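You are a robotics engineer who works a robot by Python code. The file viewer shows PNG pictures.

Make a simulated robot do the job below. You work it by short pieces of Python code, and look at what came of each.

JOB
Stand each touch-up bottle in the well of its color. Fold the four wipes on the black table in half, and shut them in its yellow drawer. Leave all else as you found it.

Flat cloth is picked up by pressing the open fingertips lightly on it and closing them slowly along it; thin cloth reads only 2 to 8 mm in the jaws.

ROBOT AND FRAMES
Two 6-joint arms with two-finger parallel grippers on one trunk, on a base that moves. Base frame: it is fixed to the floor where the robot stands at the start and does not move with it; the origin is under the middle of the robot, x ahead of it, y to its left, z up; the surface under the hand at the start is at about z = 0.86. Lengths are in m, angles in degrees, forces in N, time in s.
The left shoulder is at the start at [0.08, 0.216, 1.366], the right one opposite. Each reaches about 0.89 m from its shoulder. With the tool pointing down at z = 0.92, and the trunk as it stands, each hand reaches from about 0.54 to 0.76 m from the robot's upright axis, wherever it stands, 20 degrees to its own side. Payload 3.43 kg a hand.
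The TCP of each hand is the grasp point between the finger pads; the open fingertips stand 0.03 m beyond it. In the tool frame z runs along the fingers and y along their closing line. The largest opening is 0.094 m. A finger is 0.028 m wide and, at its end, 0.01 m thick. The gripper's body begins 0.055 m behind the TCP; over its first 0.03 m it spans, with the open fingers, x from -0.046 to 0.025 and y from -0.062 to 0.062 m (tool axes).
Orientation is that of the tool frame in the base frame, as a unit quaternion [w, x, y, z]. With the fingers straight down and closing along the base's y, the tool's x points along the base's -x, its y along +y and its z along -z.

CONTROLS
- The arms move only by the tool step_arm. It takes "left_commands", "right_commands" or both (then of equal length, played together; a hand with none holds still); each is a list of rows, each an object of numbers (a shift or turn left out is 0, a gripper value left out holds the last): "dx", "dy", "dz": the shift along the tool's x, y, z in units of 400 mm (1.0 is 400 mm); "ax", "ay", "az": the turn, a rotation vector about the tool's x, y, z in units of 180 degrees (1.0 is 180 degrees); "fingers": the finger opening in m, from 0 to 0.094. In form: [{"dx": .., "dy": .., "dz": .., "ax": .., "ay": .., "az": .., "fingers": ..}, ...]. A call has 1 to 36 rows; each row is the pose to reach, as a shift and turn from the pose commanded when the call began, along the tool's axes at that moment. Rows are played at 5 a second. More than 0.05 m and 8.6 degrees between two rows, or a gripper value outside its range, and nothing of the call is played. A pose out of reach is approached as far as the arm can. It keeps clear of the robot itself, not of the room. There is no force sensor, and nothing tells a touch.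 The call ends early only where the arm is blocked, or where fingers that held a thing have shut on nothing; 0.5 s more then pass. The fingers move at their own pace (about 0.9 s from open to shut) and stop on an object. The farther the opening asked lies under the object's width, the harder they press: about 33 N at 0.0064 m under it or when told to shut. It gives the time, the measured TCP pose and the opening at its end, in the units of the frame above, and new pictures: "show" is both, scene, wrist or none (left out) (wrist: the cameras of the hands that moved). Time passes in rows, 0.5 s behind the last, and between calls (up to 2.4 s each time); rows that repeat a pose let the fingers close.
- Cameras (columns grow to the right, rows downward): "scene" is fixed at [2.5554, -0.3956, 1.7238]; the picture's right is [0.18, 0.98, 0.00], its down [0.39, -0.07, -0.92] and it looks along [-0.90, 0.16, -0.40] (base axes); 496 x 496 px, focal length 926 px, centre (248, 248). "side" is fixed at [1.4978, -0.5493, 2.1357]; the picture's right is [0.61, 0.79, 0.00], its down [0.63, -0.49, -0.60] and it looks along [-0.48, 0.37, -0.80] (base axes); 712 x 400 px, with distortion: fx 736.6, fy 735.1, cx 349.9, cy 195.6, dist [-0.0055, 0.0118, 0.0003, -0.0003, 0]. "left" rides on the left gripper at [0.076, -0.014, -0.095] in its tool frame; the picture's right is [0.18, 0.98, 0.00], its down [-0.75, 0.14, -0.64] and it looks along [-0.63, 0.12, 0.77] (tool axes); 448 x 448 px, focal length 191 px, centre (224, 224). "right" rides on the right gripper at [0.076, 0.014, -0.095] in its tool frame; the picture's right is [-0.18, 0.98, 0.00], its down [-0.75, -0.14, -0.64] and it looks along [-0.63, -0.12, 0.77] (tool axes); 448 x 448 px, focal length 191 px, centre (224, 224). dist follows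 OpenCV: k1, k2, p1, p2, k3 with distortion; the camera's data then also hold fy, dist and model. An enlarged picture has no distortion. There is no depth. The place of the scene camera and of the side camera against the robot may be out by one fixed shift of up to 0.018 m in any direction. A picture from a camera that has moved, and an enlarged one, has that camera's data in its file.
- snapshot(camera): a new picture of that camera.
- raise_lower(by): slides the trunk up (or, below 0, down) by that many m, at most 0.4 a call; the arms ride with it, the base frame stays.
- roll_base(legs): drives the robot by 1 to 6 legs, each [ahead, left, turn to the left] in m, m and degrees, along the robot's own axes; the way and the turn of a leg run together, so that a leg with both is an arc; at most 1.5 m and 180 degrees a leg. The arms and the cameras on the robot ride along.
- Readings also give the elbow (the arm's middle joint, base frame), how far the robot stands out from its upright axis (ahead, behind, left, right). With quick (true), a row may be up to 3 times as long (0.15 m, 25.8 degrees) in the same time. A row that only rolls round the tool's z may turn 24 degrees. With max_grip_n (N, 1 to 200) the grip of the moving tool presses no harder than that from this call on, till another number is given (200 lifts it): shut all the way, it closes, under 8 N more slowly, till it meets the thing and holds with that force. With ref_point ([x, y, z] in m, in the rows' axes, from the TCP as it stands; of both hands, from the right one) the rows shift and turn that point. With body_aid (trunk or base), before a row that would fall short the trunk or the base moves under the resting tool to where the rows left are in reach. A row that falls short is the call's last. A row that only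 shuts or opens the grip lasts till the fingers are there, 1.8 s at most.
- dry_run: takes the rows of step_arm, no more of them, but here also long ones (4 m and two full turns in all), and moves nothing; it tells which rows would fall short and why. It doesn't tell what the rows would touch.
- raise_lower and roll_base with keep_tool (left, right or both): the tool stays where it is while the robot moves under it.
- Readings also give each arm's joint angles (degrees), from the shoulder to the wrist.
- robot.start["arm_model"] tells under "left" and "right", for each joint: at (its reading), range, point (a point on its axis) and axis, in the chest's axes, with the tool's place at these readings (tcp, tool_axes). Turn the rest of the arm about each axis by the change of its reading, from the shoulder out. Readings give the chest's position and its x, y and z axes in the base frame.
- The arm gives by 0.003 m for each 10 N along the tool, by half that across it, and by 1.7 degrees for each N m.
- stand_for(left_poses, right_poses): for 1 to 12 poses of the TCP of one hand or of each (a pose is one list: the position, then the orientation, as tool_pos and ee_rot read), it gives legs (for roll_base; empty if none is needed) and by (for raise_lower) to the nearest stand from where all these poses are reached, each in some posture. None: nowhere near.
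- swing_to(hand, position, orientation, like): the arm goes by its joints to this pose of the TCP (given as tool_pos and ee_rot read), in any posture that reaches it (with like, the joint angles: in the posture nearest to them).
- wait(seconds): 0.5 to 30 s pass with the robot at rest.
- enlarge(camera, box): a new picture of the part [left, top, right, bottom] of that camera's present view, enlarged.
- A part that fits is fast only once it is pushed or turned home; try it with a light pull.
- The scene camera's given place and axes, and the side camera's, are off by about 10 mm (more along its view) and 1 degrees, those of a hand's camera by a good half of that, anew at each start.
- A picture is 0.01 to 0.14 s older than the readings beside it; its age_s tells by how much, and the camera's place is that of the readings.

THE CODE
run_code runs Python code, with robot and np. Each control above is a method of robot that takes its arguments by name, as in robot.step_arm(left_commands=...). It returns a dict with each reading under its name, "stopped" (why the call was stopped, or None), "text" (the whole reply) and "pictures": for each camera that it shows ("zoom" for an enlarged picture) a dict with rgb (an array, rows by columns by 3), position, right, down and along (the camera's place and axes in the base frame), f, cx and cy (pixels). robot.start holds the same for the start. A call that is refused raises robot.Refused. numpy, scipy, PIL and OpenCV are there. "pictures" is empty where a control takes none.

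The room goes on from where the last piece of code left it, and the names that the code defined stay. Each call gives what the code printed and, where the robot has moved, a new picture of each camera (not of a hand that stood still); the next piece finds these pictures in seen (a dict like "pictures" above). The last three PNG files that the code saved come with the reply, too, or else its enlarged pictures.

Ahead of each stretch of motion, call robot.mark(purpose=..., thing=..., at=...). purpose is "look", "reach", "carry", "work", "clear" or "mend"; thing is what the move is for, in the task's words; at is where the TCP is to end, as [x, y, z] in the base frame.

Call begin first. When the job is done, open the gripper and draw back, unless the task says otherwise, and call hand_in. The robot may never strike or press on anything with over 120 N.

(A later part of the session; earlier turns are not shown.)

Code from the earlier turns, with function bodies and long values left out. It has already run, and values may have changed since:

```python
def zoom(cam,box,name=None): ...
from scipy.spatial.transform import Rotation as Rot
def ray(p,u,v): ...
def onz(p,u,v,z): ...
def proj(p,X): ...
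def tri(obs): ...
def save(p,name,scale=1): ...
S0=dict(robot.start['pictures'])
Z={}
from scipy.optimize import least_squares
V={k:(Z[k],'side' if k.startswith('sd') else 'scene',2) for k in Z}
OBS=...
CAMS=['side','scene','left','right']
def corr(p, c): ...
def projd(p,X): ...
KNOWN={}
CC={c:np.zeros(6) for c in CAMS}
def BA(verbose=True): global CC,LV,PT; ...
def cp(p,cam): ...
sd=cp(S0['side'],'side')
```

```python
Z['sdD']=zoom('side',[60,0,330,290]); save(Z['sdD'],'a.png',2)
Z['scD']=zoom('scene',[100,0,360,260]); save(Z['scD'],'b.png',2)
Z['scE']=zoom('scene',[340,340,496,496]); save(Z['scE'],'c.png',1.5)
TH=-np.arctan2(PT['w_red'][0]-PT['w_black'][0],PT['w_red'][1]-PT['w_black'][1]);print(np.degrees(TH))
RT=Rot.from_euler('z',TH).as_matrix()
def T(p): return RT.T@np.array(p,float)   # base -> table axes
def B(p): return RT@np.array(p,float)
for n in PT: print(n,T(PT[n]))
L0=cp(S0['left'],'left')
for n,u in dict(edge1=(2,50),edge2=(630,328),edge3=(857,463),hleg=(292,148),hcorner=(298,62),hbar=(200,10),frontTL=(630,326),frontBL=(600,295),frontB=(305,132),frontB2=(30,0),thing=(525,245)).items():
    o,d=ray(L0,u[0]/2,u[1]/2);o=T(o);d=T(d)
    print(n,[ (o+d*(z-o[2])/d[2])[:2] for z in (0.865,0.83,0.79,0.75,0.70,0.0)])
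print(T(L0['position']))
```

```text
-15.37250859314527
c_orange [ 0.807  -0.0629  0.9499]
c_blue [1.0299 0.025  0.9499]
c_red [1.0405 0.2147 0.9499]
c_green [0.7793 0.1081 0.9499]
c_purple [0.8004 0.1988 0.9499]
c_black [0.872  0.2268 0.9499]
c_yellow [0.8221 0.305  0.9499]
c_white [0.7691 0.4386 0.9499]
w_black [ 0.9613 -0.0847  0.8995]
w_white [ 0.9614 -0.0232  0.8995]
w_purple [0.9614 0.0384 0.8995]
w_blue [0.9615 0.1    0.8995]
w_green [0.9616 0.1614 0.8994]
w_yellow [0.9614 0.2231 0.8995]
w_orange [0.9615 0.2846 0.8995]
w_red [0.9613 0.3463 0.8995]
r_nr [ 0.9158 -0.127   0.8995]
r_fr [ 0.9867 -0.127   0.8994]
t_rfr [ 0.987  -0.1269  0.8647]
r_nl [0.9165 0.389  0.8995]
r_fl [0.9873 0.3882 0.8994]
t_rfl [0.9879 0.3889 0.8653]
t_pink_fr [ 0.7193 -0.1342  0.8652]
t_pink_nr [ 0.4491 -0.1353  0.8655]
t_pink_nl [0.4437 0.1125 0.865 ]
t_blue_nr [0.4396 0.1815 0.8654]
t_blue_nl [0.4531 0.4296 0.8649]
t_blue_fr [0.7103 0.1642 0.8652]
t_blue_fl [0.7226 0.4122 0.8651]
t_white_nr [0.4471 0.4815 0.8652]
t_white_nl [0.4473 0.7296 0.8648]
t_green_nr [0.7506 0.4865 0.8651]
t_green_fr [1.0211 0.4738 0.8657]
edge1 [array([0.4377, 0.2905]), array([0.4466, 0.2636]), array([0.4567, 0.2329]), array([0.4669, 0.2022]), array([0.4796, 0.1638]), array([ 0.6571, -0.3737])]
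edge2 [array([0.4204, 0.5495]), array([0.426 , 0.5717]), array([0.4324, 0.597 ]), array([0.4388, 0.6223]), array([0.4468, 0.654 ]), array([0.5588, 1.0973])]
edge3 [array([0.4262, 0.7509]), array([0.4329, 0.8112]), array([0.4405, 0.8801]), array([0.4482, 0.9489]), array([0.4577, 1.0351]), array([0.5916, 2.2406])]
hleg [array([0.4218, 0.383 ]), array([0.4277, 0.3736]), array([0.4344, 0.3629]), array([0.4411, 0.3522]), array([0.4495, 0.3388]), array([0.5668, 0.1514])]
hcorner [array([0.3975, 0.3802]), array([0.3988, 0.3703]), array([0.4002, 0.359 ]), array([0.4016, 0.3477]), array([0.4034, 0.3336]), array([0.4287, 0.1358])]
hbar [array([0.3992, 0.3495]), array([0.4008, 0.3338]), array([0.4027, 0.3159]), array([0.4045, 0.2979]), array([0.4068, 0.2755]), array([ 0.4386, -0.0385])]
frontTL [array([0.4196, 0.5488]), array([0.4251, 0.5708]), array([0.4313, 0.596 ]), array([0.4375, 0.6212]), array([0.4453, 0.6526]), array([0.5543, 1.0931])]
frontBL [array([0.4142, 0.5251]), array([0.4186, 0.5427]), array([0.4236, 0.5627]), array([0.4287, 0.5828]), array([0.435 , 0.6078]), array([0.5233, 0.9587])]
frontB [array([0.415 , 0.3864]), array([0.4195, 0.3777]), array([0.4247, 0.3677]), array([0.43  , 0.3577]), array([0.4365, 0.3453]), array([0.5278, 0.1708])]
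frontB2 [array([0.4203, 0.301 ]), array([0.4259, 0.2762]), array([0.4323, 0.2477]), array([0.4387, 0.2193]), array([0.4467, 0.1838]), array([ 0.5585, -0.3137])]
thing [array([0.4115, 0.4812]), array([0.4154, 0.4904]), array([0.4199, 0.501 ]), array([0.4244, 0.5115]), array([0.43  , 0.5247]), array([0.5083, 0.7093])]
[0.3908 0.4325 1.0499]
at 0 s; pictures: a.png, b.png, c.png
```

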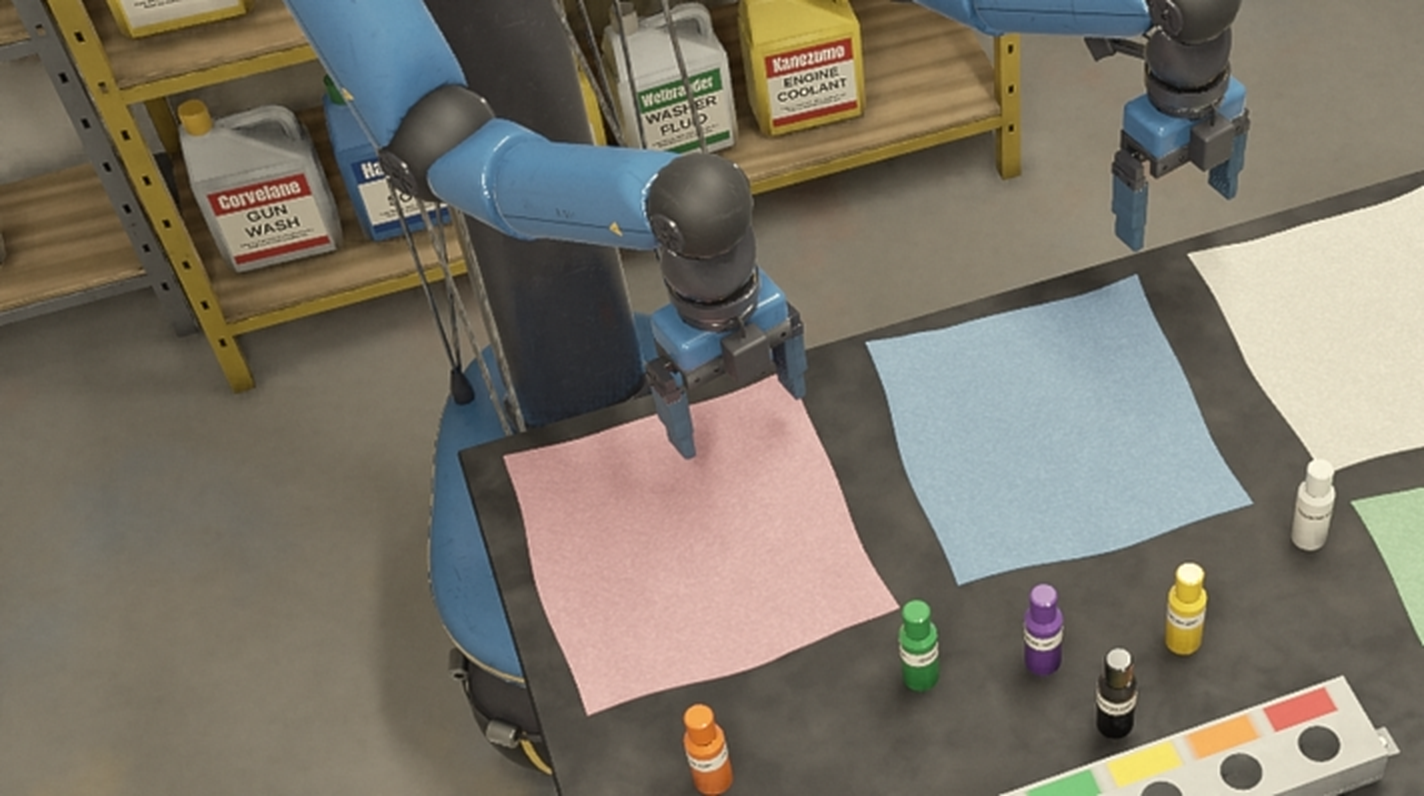

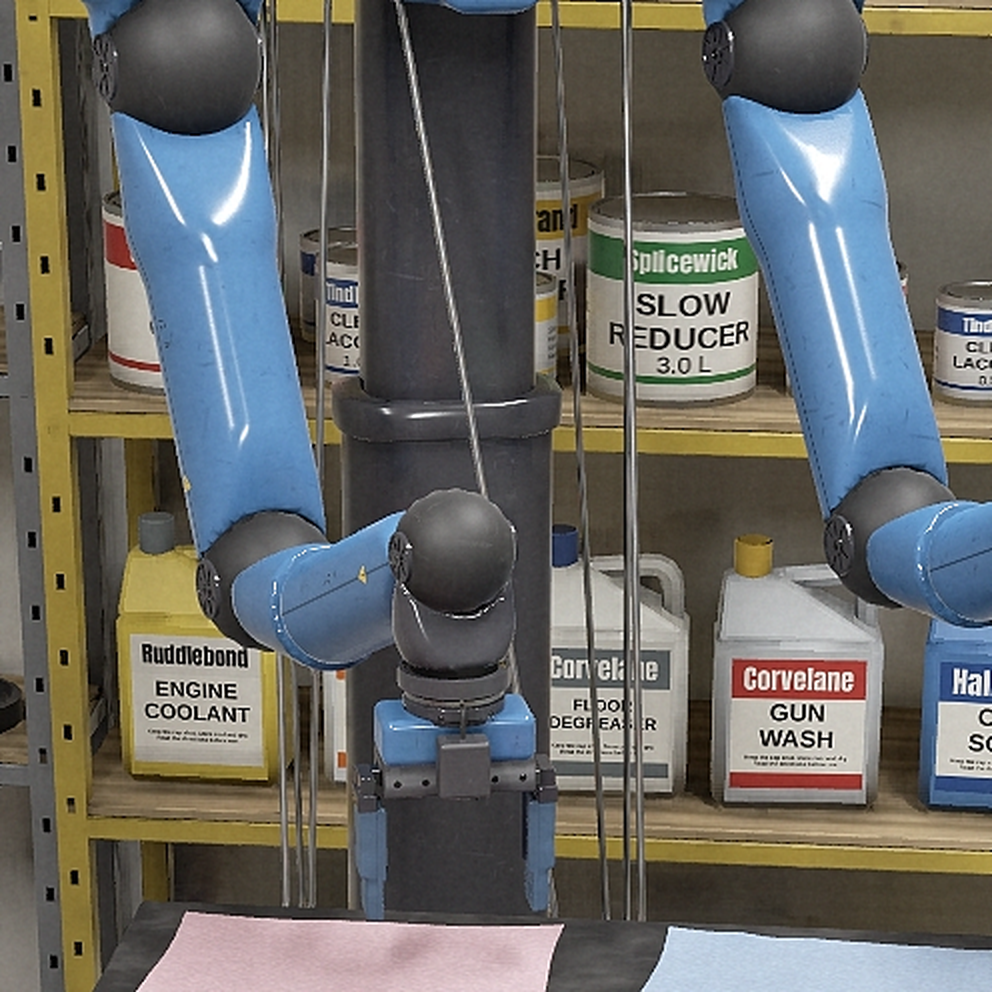

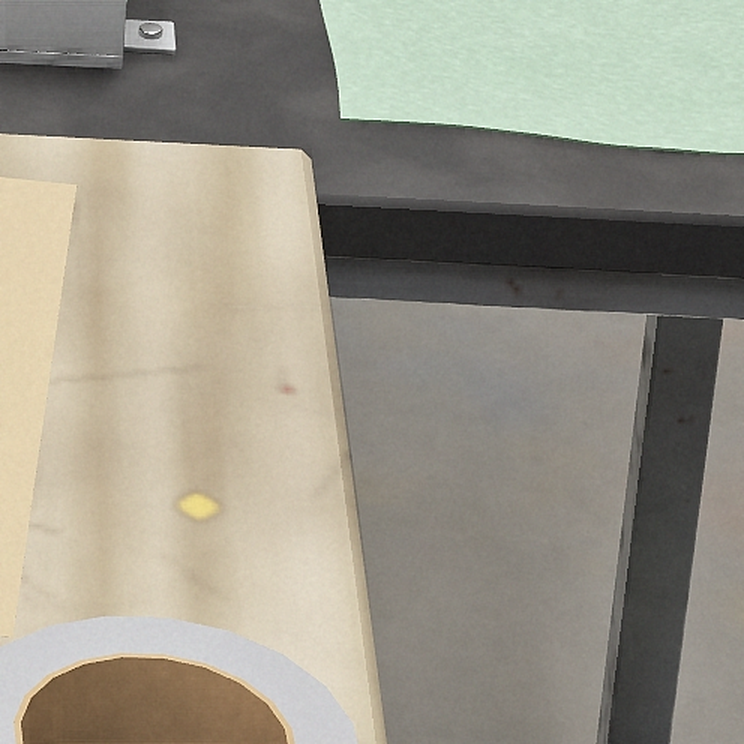

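```python
AM=robot.start['arm_model']
def fk(h,q):
    m=AM[h];R=np.eye(3);t=np.zeros(3);pts=[]
    for i in range(7):
        p=np.array(m['point'][i]);pts.append(R@p+t)
        if i==2: continue
        a=np.array(m['axis'][i]);a=a/np.linalg.norm(a)
        Ri=Rot.from_rotvec(a*np.radians(q[i]-m['at'][i])).as_matrix()
        t=t+R@(p-Ri@p);R=R@Ri
    return R@np.array(m['tcp'])+t,R@np.array(m['tool_axes']).T,pts
IDX=[0,1,3,4,5,6]
def ik(h,p,R,q0=None):
    m=AM[h];q0=np.array(m['at'] if q0 is None else q0,float)
    lo=np.array([m['range'][i][0] for i in IDX]);hi=np.array([m['range'][i][1] for i in IDX])
    def full(x):
        q=np.zeros(7);q[IDX]=x;return q
    def f(x):
        a,b,_=fk(h,full(x));return np.concatenate([(a-p)*1000,Rot.from_matrix(b@R.T).as_rotvec()*200])
    s=least_squares(f,np.clip(q0[IDX],lo+.01,hi-.01),bounds=(lo,hi),max_nfev=60)
    return full(s.x),np.linalg.norm(s.fun)
R_DOWN=np.array([[-1,0,0],[0,1,0],[0,0,-1.]])
def ori(yaw=0,tilt=0,side=0):
    # table axes: tilt>0 points the fingers ahead; side>0 points them to the left
    return Rot.from_euler('z',yaw,degrees=True).as_matrix()@Rot.from_euler('y',-tilt,degrees=True).as_matrix()@Rot.from_euler('x',side,degrees=True).as_matrix()@R_DOWN
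def ikT(h,stand,p,R,q0=None):
    # stand: u,v,heading (table axes),chest z
    Rb=Rot.from_euler('z',stand[2],degrees=True).as_matrix()
    return ik(h,Rb.T@(np.array(p)-[stand[0],stand[1],stand[3]]),Rb.T@R,q0)
COL=['black','white','purple','blue','green','yellow','orange','red']
for stand,tilt in [((0.21,0.36,0,1.3655),30),((0.21,0.36,0,1.28),30),((0.23,0.36,0,1.28),25),((0.23,0.36,0,1.3655),30)]:
    print(stand,tilt)
    for n in ['c_red','c_blue','c_orange','c_white','c_green','w_black','w_red','w_green']:
        G=T(PT[n]);G[2]=0.948
        R=ori(0,tilt);out=[]
        for dz in (0,0.10):
            q,e=ikT('right',stand,G-R[:,2]*0.015+[0,0,dz],R);out.append((q.round(0),round(e,1),round(fk('right',q)[2][3][2]+stand[3],2)))
        print(n,*out)
sD=cp(Z['sdD'],'side')
for u,y in [((525,418),-0.08),((560,425),-0.08),((645,385),0.08),((462,400),-0.17)]:
    o,d=ray(sD,u[0]/2,u[1]/2);print(u,o+d*(y-o[1])/d[1])
sC=cp(Z['scD'],'scene')
for u in [(345,480),(552,480),(400,0),(560,910),(300,900),(620,900)]:
    o,d=ray(sC,u[0]/2,u[1]/2);print(u,o+d*(0-o[0])/d[0],o+d*(0.1-o[0])/d[0])
```

```text
(0.21, 0.36, 0, 1.3655) 30
c_red (array([ -6.,  63.,   0.,  17.,  -4., -50.,   8.]), np.float64(0.0), np.float64(1.23)) (array([ -6.,  58.,   0.,  45.,  -3., -73.,   6.]), np.float64(0.0), np.float64(1.2))
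c_blue (array([ 11.,  59.,   0.,  24.,   7., -54., -13.]), np.float64(0.0), np.float64(1.21)) (array([ 11.,  57.,   0.,  47.,   6., -74., -11.]), np.float64(0.0), np.float64(1.2))
c_orange (array([ 27.,  19.,   0.,  96.,  13., -88., -24.]), np.float64(0.0), np.float64(1.04)) (array([  27.,   26.,    0.,  105.,   13., -104.,  -21.]), np.float64(0.0), np.float64(1.06))
c_white (array([-39.,  22.,   0.,  93., -18., -90.,  35.]), np.float64(0.0), np.float64(1.04)) (array([ -39.,   28.,    0.,  101.,  -19., -105.,   30.]), np.float64(0.0), np.float64(1.06))
c_green (array([  5.,   8.,   0., 112.,   3., -90.,  -5.]), np.float64(0.0), np.float64(1.01)) (array([   5.,   17.,    0.,  121.,    3., -108.,   -4.]), np.float64(0.0), np.float64(1.03))
w_black (array([ 22.,  46.,   0.,  50.,  12., -68., -24.]), np.float64(0.0), np.float64(1.14)) (array([ 22.,  49.,   0.,  63.,  11., -84., -21.]), np.float64(0.0), np.float64(1.16))
w_red (array([-20.,  44.,   0.,  55., -10., -70.,  21.]), np.float64(0.0), np.float64(1.13)) (array([-20.,  47.,   0.,  66., -10., -85.,  18.]), np.float64(0.0), np.float64(1.15))
w_green (array([ -2.,  36.,   0.,  68.,  -1., -74.,   2.]), np.float64(0.0), np.float64(1.1)) (array([ -2.,  41.,   0.,  78.,  -1., -89.,   2.]), np.float64(0.0), np.float64(1.12))
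(0.21, 0.36, 0, 1.28) 30
c_red (array([ -6.,  58.,   0.,  43.,  -3., -71.,   7.]), np.float64(0.0), np.float64(1.12)) (array([ -6.,  63.,   0.,  51.,  -3., -84.,   6.]), np.float64(0.0), np.float64(1.15))
c_blue (array([ 11.,  57.,   0.,  45.,   6., -72., -11.]), np.float64(0.0), np.float64(1.11)) (array([ 11.,  62.,   0.,  53.,   5., -85., -10.]), np.float64(0.0), np.float64(1.14))
c_orange (array([  27.,   25.,    0.,  104.,   13., -101.,  -21.]), np.float64(0.0), np.float64(0.97)) (array([  27.,   35.,    0.,  109.,   15., -115.,  -17.]), np.float64(2.0), np.float64(1.0))
c_white (array([ -39.,   27.,    0.,  100.,  -19., -103.,   30.]), np.float64(0.0), np.float64(0.97)) (array([ -39.,   36.,    0.,  105.,  -20., -115.,   25.]), np.float64(3.3), np.float64(1.01))
c_green (array([   5.,   15.,    0.,  120.,    3., -105.,   -4.]), np.float64(0.0), np.float64(0.94)) (array([   6.,   24.,    0.,  126.,    3., -115.,   -3.]), np.float64(20.3), np.float64(0.96))
w_black (array([ 22.,  48.,   0.,  61.,  11., -82., -21.]), np.float64(0.0), np.float64(1.07)) (array([ 22.,  55.,   0.,  67.,  11., -94., -19.]), np.float64(0.0), np.float64(1.1))
w_red (array([-20.,  46.,   0.,  65., -10., -83.,  18.]), np.float64(0.0), np.float64(1.06)) (array([-20.,  53.,   0.,  71., -10., -95.,  16.]), np.float64(0.0), np.float64(1.09))
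w_green (array([ -2.,  40.,   0.,  77.,  -1., -87.,   2.]), np.float64(0.0), np.float64(1.03)) (array([  -2.,   48.,    0.,   82.,   -1., -100.,    1.]), np.float64(0.0), np.float64(1.06))
(0.23, 0.36, 0, 1.28) 25
c_red (array([ -6.,  57.,   0.,  46.,  -3., -78.,   6.]), np.float64(0.0), np.float64(1.11)) (array([ -6.,  62.,   0.,  53.,  -3., -90.,   6.]), np.float64(0.0), np.float64(1.15))
c_blue (array([ 11.,  56.,   0.,  48.,   5., -79., -11.]), np.float64(0.0), np.float64(1.11)) (array([ 11.,  62.,   0.,  54.,   5., -91., -10.]), np.float64(0.0), np.float64(1.14))
c_orange (array([  27.,   25.,    0.,  105.,   12., -108.,  -21.]), np.float64(0.0), np.float64(0.97)) (array([  27.,   33.,    0.,  111.,   14., -115.,  -18.]), np.float64(22.8), np.float64(1.0))
c_white (array([ -39.,   27.,    0.,  102.,  -16., -108.,   31.]), np.float64(0.0), np.float64(0.98)) (array([ -39.,   34.,    0.,  107.,  -19., -115.,   27.]), np.float64(23.6), np.float64(1.0))
c_green (array([   5.,   16.,    0.,  121.,    2., -112.,   -4.]), np.float64(0.0), np.float64(0.94)) (array([   6.,   21.,    0.,  128.,    3., -115.,   -3.]), np.float64(40.1), np.float64(0.96))
w_black (array([ 22.,  48.,   0.,  63.,   9., -88., -21.]), np.float64(0.0), np.float64(1.07)) (array([  22.,   55.,    0.,   68.,    9., -100.,  -19.]), np.float64(0.0), np.float64(1.1))
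w_red (array([-20.,  46.,   0.,  67.,  -8., -89.,  18.]), np.float64(0.0), np.float64(1.06)) (array([ -20.,   53.,    0.,   72.,   -8., -101.,   16.]), np.float64(0.0), np.float64(1.09))
w_green (array([ -2.,  40.,   0.,  78.,  -1., -94.,   2.]), np.float64(0.0), np.float64(1.03)) (array([  -2.,   48.,    0.,   83.,   -1., -106.,    1.]), np.float64(0.0), np.float64(1.07))
(0.23, 0.36, 0, 1.3655) 30
c_red (array([ -6.,  51.,   0.,  40.,  -4., -61.,   7.]), np.float64(0.0), np.float64(1.17)) (array([ -6.,  53.,   0.,  55.,  -3., -78.,   6.]), np.float64(0.0), np.float64(1.18))
c_blue (array([ 11.,  50.,   0.,  42.,   6., -63., -12.]), np.float64(0.0), np.float64(1.16)) (array([ 11.,  52.,   0.,  56.,   6., -79., -11.]), np.float64(0.0), np.float64(1.17))
c_orange (array([ 28.,  17.,   0., 100.,  14., -90., -25.]), np.float64(0.0), np.float64(1.03)) (array([  28.,   24.,    0.,  109.,   14., -105.,  -21.]), np.float64(0.0), np.float64(1.05))
c_white (array([-40.,  19.,   0.,  96., -19., -92.,  36.]), np.float64(0.0), np.float64(1.04)) (array([ -40.,   26.,    0.,  105.,  -20., -106.,   30.]), np.float64(0.0), np.float64(1.06))
c_green (array([  6.,   5.,   0., 116.,   3., -91.,  -5.]), np.float64(0.0), np.float64(1.01)) (array([   6.,   14.,    0.,  125.,    3., -109.,   -4.]), np.float64(0.0), np.float64(1.02))
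w_black (array([ 23.,  42.,   0.,  58.,  12., -72., -24.]), np.float64(0.0), np.float64(1.12)) (array([ 23.,  46.,   0.,  69.,  11., -87., -21.]), np.float64(0.0), np.float64(1.14))
w_red (array([-20.,  40.,   0.,  62., -10., -74.,  21.]), np.float64(0.0), np.float64(1.11)) (array([-20.,  44.,   0.,  73., -10., -88.,  18.]), np.float64(0.0), np.float64(1.13))
w_green (array([ -2.,  33.,   0.,  74.,  -1., -77.,   2.]), np.float64(0.0), np.float64(1.08)) (array([ -2.,  38.,   0.,  84.,  -1., -92.,   2.]), np.float64(0.0), np.float64(1.1))
(525, 418) [-0.095  -0.08    0.3366]
(560, 425) [ 0.0265 -0.08    0.4372]
(645, 385) [-0.1071  0.08    0.2748]
(462, 400) [ 0.0091 -0.17    0.5259]
(345, 480) [ 0.     -0.0936  1.0451] [ 0.1    -0.1054  1.0719]
(552, 480) [0.     0.0632 1.0388] [0.1    0.0453 1.0659]
(400, 0) [ 0.     -0.0488  1.3932] [ 0.1    -0.0624  1.4064]
(560, 910) [0.     0.072  0.6889] [0.1    0.0537 0.7297]
(300, 900) [-0.     -0.1343  0.7105] [ 0.1    -0.1445  0.7504]
(620, 900) [0.     0.1204 0.6944] [0.1    0.1002 0.7349]
at 0 s; pictures: none, as the robot has not moved
```

```python
ST=dict(robot.start)
def q2R(q): return Rot.from_quat([q[1],q[2],q[3],q[0]]).as_matrix()
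def R2q(R):
    x=Rot.from_matrix(R).as_quat();return [x[3],x[0],x[1],x[2]]
def meas(h): return T(ST[h+'_tool_pos']),RT.T@q2R(ST[h+'_ee_rot'])
CMD={h:list(meas(h))+[0.094] for h in('left','right')}
def sync(h=None):
    for k in ([h] if h else ['left','right']): CMD[k][0],CMD[k][1]=meas(k)
def upd(r):
    for k,v in r.items():
        if k!='pictures': ST[k]=v
    if r.get('stopped'): print('STOPPED:',r['stopped'])
    return r
def stand():
    x,y,hd=ST['robot x, y, heading'];p=T([x,y,0]);return (p[0],p[1],hd-np.degrees(TH),ST['chest position'][2])
def status(hs=('left','right')):
    for h in hs:
        p,R=meas(h);print(h,p,'err mm',((p-CMD[h][0])*1000).round(1),'deg',np.degrees(Rot.from_matrix(R@CMD[h][1].T).as_rotvec()).round(1),'gap',ST[h+'_finger_gap'],ST[h+'_joint angles'])
    print('stand',np.round(stand(),4),'t',ST['clock'])
def plan(W,v=0.045,blend=0.03,acc=0.02):
    # W: hand -> list of (pos,R,fingers), None keeps the last; table axes
    hs=list(W);N=len(W[hs[0]]);S=[]
    for h in hs:
        p,R,f=CMD[h];R0=R;L=[np.r_[p,0,0,0,f]]
        for w in W[h]:
            w=list(w)+[None]*(3-len(w))
            p=p if w[0] is None else np.array(w[0],float);R=R if w[1] is None else w[1];f=f if w[2] is None else w[2]
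            L.append(np.r_[p,Rot.from_matrix(R0.T@R).as_rotvec(),f])
        S.append(L)
    S=np.array(S).transpose(1,0,2)
    v=list(v) if np.ndim(v) else [v]*N; blend=list(blend) if np.ndim(blend) else [blend]*N
    def ln(d): return np.maximum(np.maximum(np.linalg.norm(d[...,:3],axis=-1),np.linalg.norm(d[...,3:6],axis=-1)*0.345),np.abs(d[...,6])*1.0).max(axis=-1)
    Ls=np.maximum(ln(S[1:]-S[:-1]),1e-6);D=[S[0]];VV=[v[0]]
    for i in range(N):
        a0=min(.5,blend[i-1]/Ls[i]) if i>0 else 0; a1=min(.5,blend[i]/Ls[i]) if i<N-1 else 0
        for t in np.linspace(a0,1-a1,40)[1:]: D.append(S[i]+(S[i+1]-S[i])*t);VV.append(v[i])
        if i<N-1 and a1>0:
            A=D[-1];C=S[i+1]+(S[i+2]-S[i+1])*min(.5,blend[i]/Ls[i+1])
            for t in np.linspace(0,1,30)[1:]: D.append((1-t)**2*A+2*t*(1-t)*S[i+1]+t*t*C);VV.append(v[i]*(1-t)+v[i+1]*t)
    D=np.array(D);ds=ln(D[1:]-D[:-1]);VV=np.array(VV,float);VV[0]=VV[-1]=min(0.004,VV.min())
    for i in range(len(ds)): VV[i+1]=min(VV[i+1],np.sqrt(VV[i]**2+2*acc*ds[i]))
    for i in range(len(ds))[::-1]: VV[i]=min(VV[i],np.sqrt(VV[i+1]**2+2*acc*ds[i]))
    t=np.r_[0,np.cumsum(ds/((VV[1:]+VV[:-1])/2))];n=max(1,int(np.ceil(t[-1])));ts=np.linspace(0,t[-1],n+1)[1:]
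    out={}
    for j,h in enumerate(hs):
        X=np.array([np.interp(ts,t,D[:,j,k]) for k in range(7)]).T
        out[h]=[(x[:3],CMD[h][1]@Rot.from_rotvec(x[3:6]).as_matrix(),float(np.clip(x[6],0,0.094))) for x in X]
    return out
def torows(h,P,base=None):
    p0,R0,f0=base or CMD[h];rows=[]
    for p,R,f in P:
        d=R0.T@(p-p0)/0.4;a=Rot.from_matrix(R0.T@R).as_rotvec()/np.pi
        rows.append(dict(dx=float(d[0]),dy=float(d[1]),dz=float(d[2]),ax=float(a[0]),ay=float(a[1]),az=float(a[2]),fingers=float(f)))
    return rows
def check(P,st=None,verbose=False):
    st=st or stand();ok=True
    for h in P:
        q=ST[h+'_joint angles'];worst=0;qs=[];el=[]
        for p,R,f in P[h]:
            q,e=ikT(h,st,p,R,q);worst=max(worst,e);qs.append(q);el.append(fk(h,q)[2][3][2]+st[3])
        qs=np.array(qs)
        if worst>0.5 or verbose: print(h,'rows',len(P[h]),'worst',round(worst,1),'min',qs.min(0).round(0),'max',qs.max(0).round(0),'elbow z',round(min(el),3))
        ok&=worst<0.5
    return ok
def play(P,**kw):
    n=len(next(iter(P.values())));k=int(np.ceil(n/36));m=int(np.ceil(n/k))
    for i in range(0,n,m):
        r=upd(robot.step_arm(**{h+'_commands':torows(h,P[h][i:i+m]) for h in P},**kw))
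        if r.get('stopped'):
            for h in P: sync(h)
            print(r['text']);raise RuntimeError('stopped')
        for h in P: CMD[h]=list(P[h][min(i+m,n)-1])
    return r
def go(W,v=0.045,blend=0.03,acc=0.02,extra=None,**kw):
    P=plan(W,v,blend,acc)
    if extra:
        for h in P: P[h]+=[(P[h][-1][0],P[h][-1][1],f) for f in extra]
    assert check(P),'out of reach'
    return play(P,**kw)
def mark(purpose,thing,p): robot.mark(purpose=purpose,thing=thing,at=[float(x) for x in B(p)])
def rel(h):
    s=stand();Rb=Rot.from_euler('z',s[2],degrees=True).as_matrix();return Rb.T@(CMD[h][0]-[s[0],s[1],0]),Rb.T@CMD[h][1]
def roll_to(u,v,hd=0,**kw):
    s=stand();Rb=Rot.from_euler('z',s[2],degrees=True).as_matrix();d=Rb.T@[u-s[0],v-s[1],0];a=np.radians(hd-s[2])
    if abs(a)>1e-3:   # arc: chord = sinc(a/2) * Rot(a/2) @ leg
        d=Rot.from_euler('z',-a/2).as_matrix()@d/(np.sin(a/2)/(a/2))
    r=upd(robot.roll_base(legs=[[float(d[0]),float(d[1]),float(np.degrees(a))]],**kw));sync();return r
RB=ori(0,30)
def tcp_for(G,R=RB): return np.array(G)-R[:,2]*0.015
G=T(PT['c_yellow']);G[2]=0.948
hover=tcp_for(G)+[-0.02,0,0.07]
s=stand();Rb=Rot.from_euler('z',s[2],degrees=True).as_matrix()
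p_now=Rb@(hover-[0.23,0.36,0])+[s[0],s[1],0]
print(s,p_now)
mark('reach','yellow touch-up bottle',hover)
go({'right':[(p_now,Rb@RB,0.045)]})
status()
r=roll_to(0.23,0.36);print(r['text']);status()
```

```text
(np.float64(0.0015500354309090545), np.float64(0.0011521241959643854), np.float64(15.67250859314527), 1.3655) [0.56   0.1007 1.031 ]
left [0.4597 0.4669 0.9508] err mm [ 0.3  0.2 -0.4] deg [-0.   0.1  0. ] gap 0.094 [13.0, 26.6, 0.0, 87.9, 0.0, -114.5, -13.0]
right [0.5599 0.1007 1.0314] err mm [-0.1  0.1  0.4] deg [ 0.1 -0.  -0. ] gap 0.0454 [-23.1, 18.5, 0.0, 111.5, -11.4, -101.7, 17.6]
stand [ 0.0016  0.0012 15.6725  1.3655] t 1.7
clock: 5.0
left_tool_pos: [0.9473, 0.4529, 0.952]
left_ee_rot: [0.0, 0.136, 0.991, 0.0]
left_finger_gap: 0.094
left_joint angles: [13.0, 26.6, 0.0, 88.0, 0.0, -114.6, -13.0]
left_elbow: [0.644, 0.467, 1.058]
right_tool_pos: [0.8447, 0.0873, 1.0315]
right_ee_rot: [0.257, 0.128, 0.957, -0.034]
right_finger_gap: 0.0454
right_joint angles: [-23.1, 18.5, 0.0, 111.4, -11.3, -101.7, 17.6]
right_elbow: [0.482, 0.08, 1.034]
trunk travel left (down, up): [-0.697, 0.143]
robot x, y, heading: [0.3131, 0.2927, -15.7]
stands out: [0.61, 0.41, 0.39, 0.34]
chest position: [0.3129, 0.2892, 1.3655]
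chest axes: [[0.963, -0.2694, 0.0006], [0.2694, 0.963, 0.0008], [-0.0008, -0.0007, 1.0]]
left [0.7933 0.6878 0.952 ] err mm [0. 0. 0.] deg [0. 0. 0.] gap 0.094 [13.0, 26.6, 0.0, 88.0, 0.0, -114.6, -13.0]
right [0.7913 0.3081 1.0315] err mm [0. 0. 0.] deg [0. 0. 0.] gap 0.0454 [-23.1, 18.5, 0.0, 111.4, -11.3, -101.7, 17.6]
stand [ 0.2243  0.3652 -0.3275  1.3655] t 5.0
at 5 s; pictures: scene, right, left, side
```

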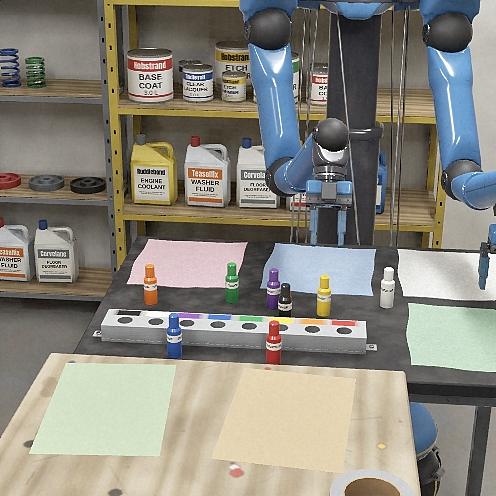

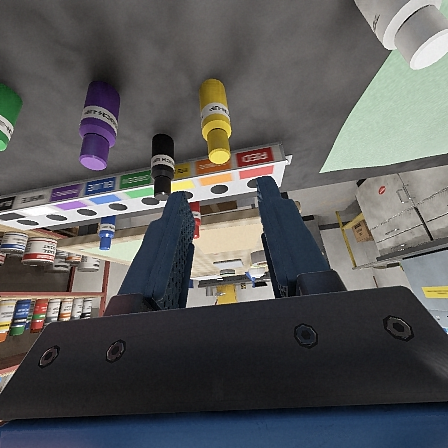

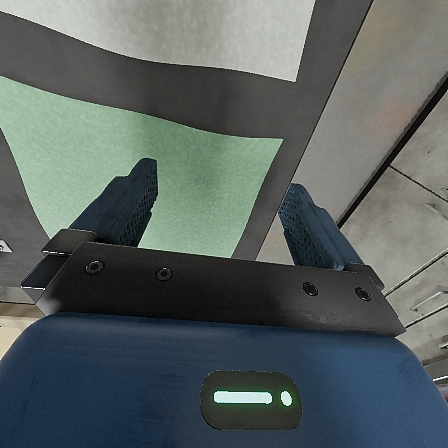

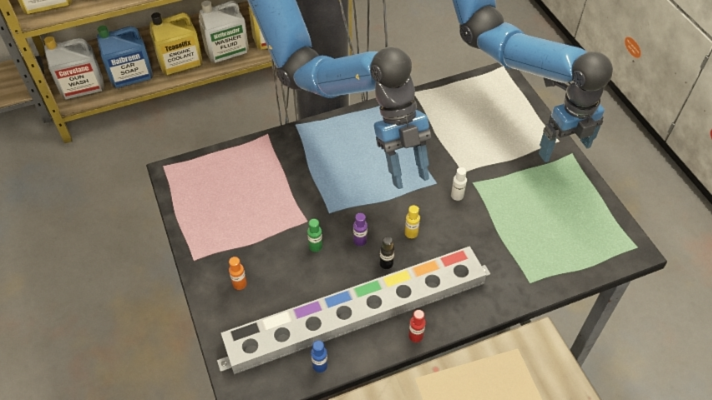

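```python
def stand():
    p=T(ST['chest position']);a=ST['chest axes'][0];return (p[0],p[1],np.degrees(np.arctan2(a[1],a[0])-TH),p[2])
S1=dict(seen);POSE1={h:(np.array(ST[h+'_tool_pos']),q2R(ST[h+'_ee_rot'])) for h in('left','right')}
Z['R1a']=zoom('right',[0,70,170,240]); save(Z['R1a'],'a.png',2.5)
Z['R1b']=zoom('right',[145,70,335,260]); save(Z['R1b'],'b.png',2.5)
Z['sdE']=zoom('side',[350,110,490,215]); save(Z['sdE'],'c.png',2)
```

```text
at 5 s; pictures: a.png, b.png, c.png
```

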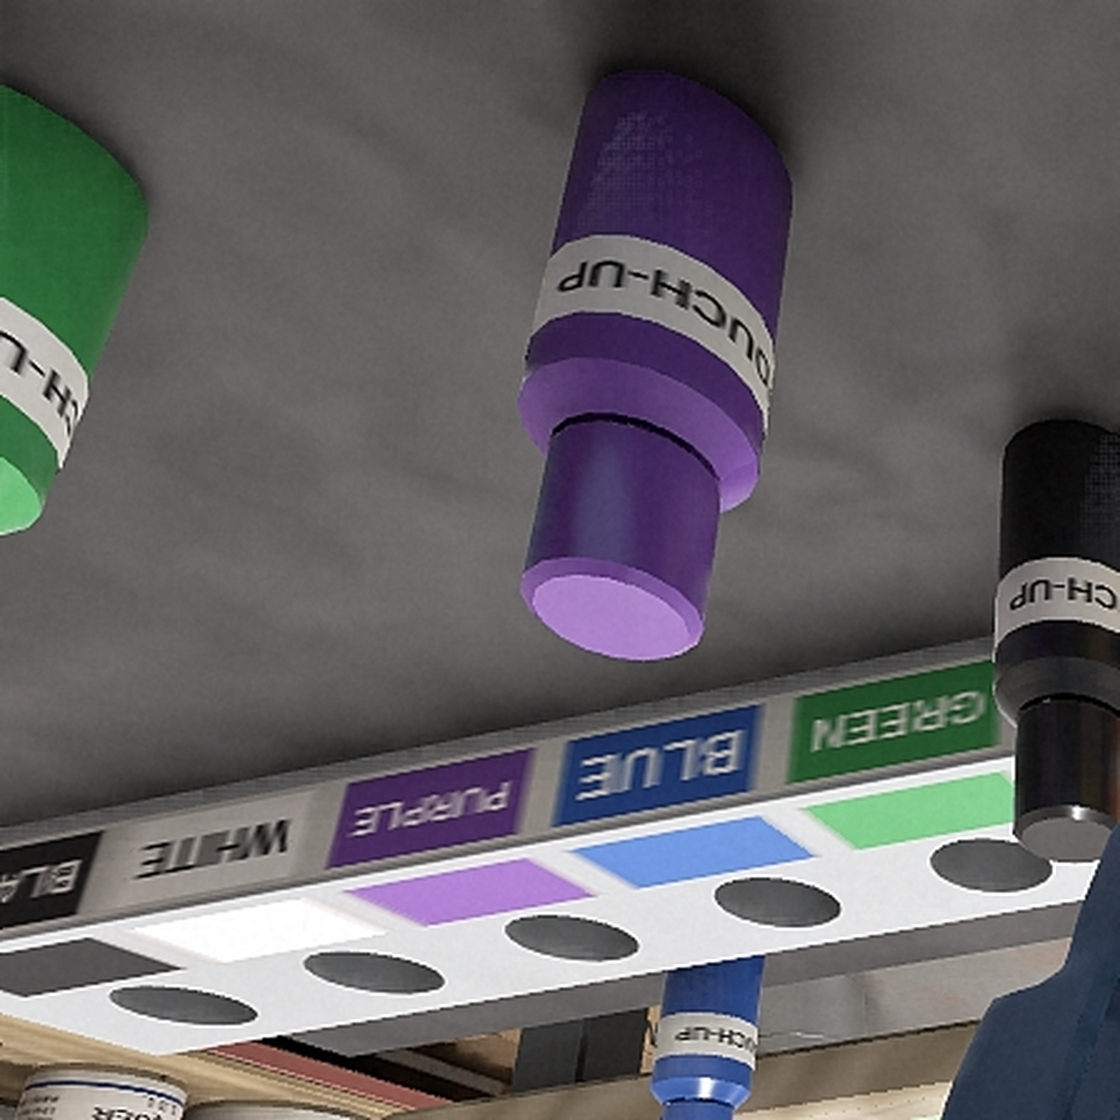

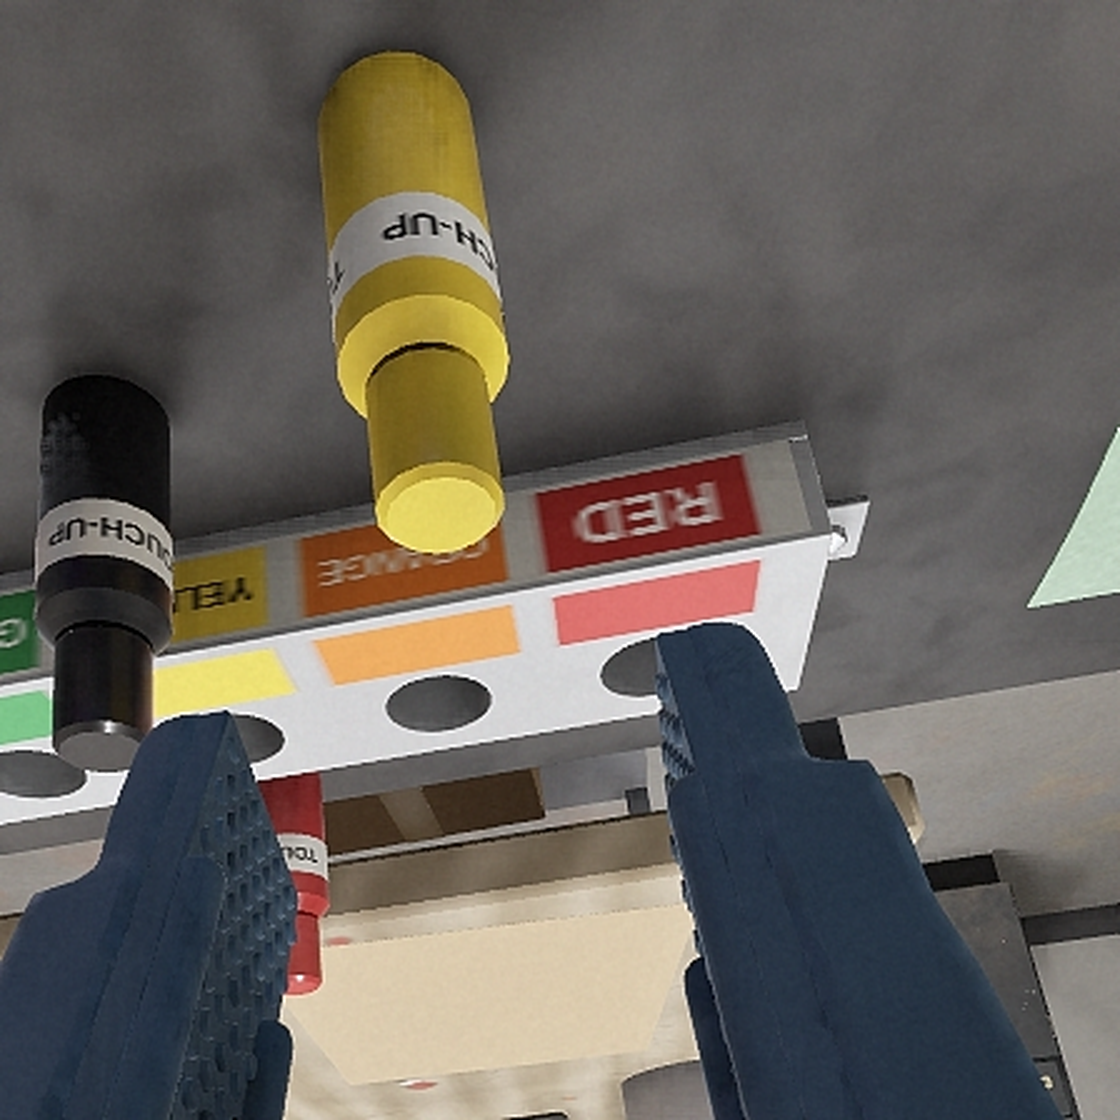

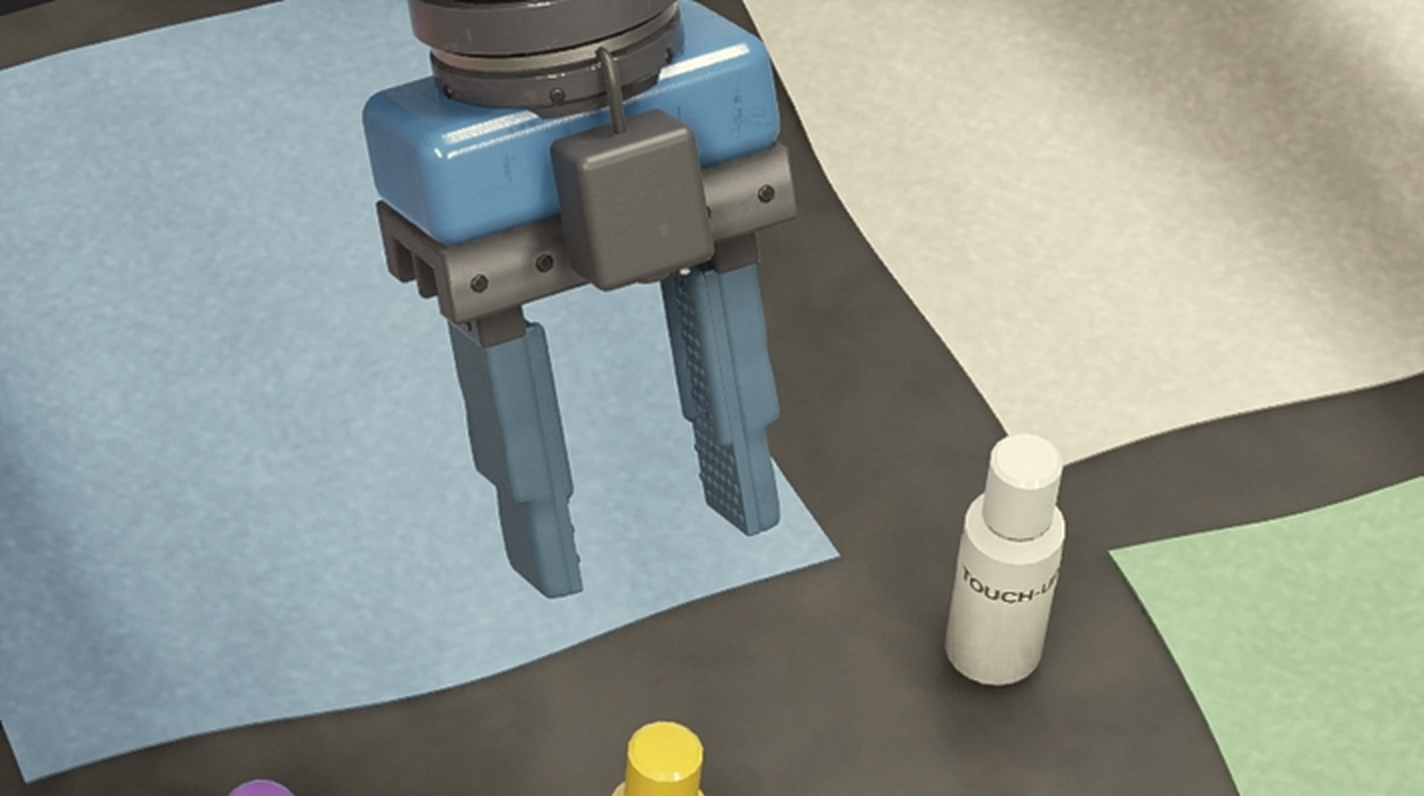

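```python
Z['scF']=zoom('scene',[280,175,380,275]); save(Z['scF'],'a.png',2)
Z['L1']=zoom('left',[0,0,320,320]); save(Z['L1'],'b.png',2)
Z['R1c']=zoom('right',[290,0,448,190]); save(Z['R1c'],'c.png',2)
```

```text
at 5 s; pictures: a.png, b.png, c.png
```

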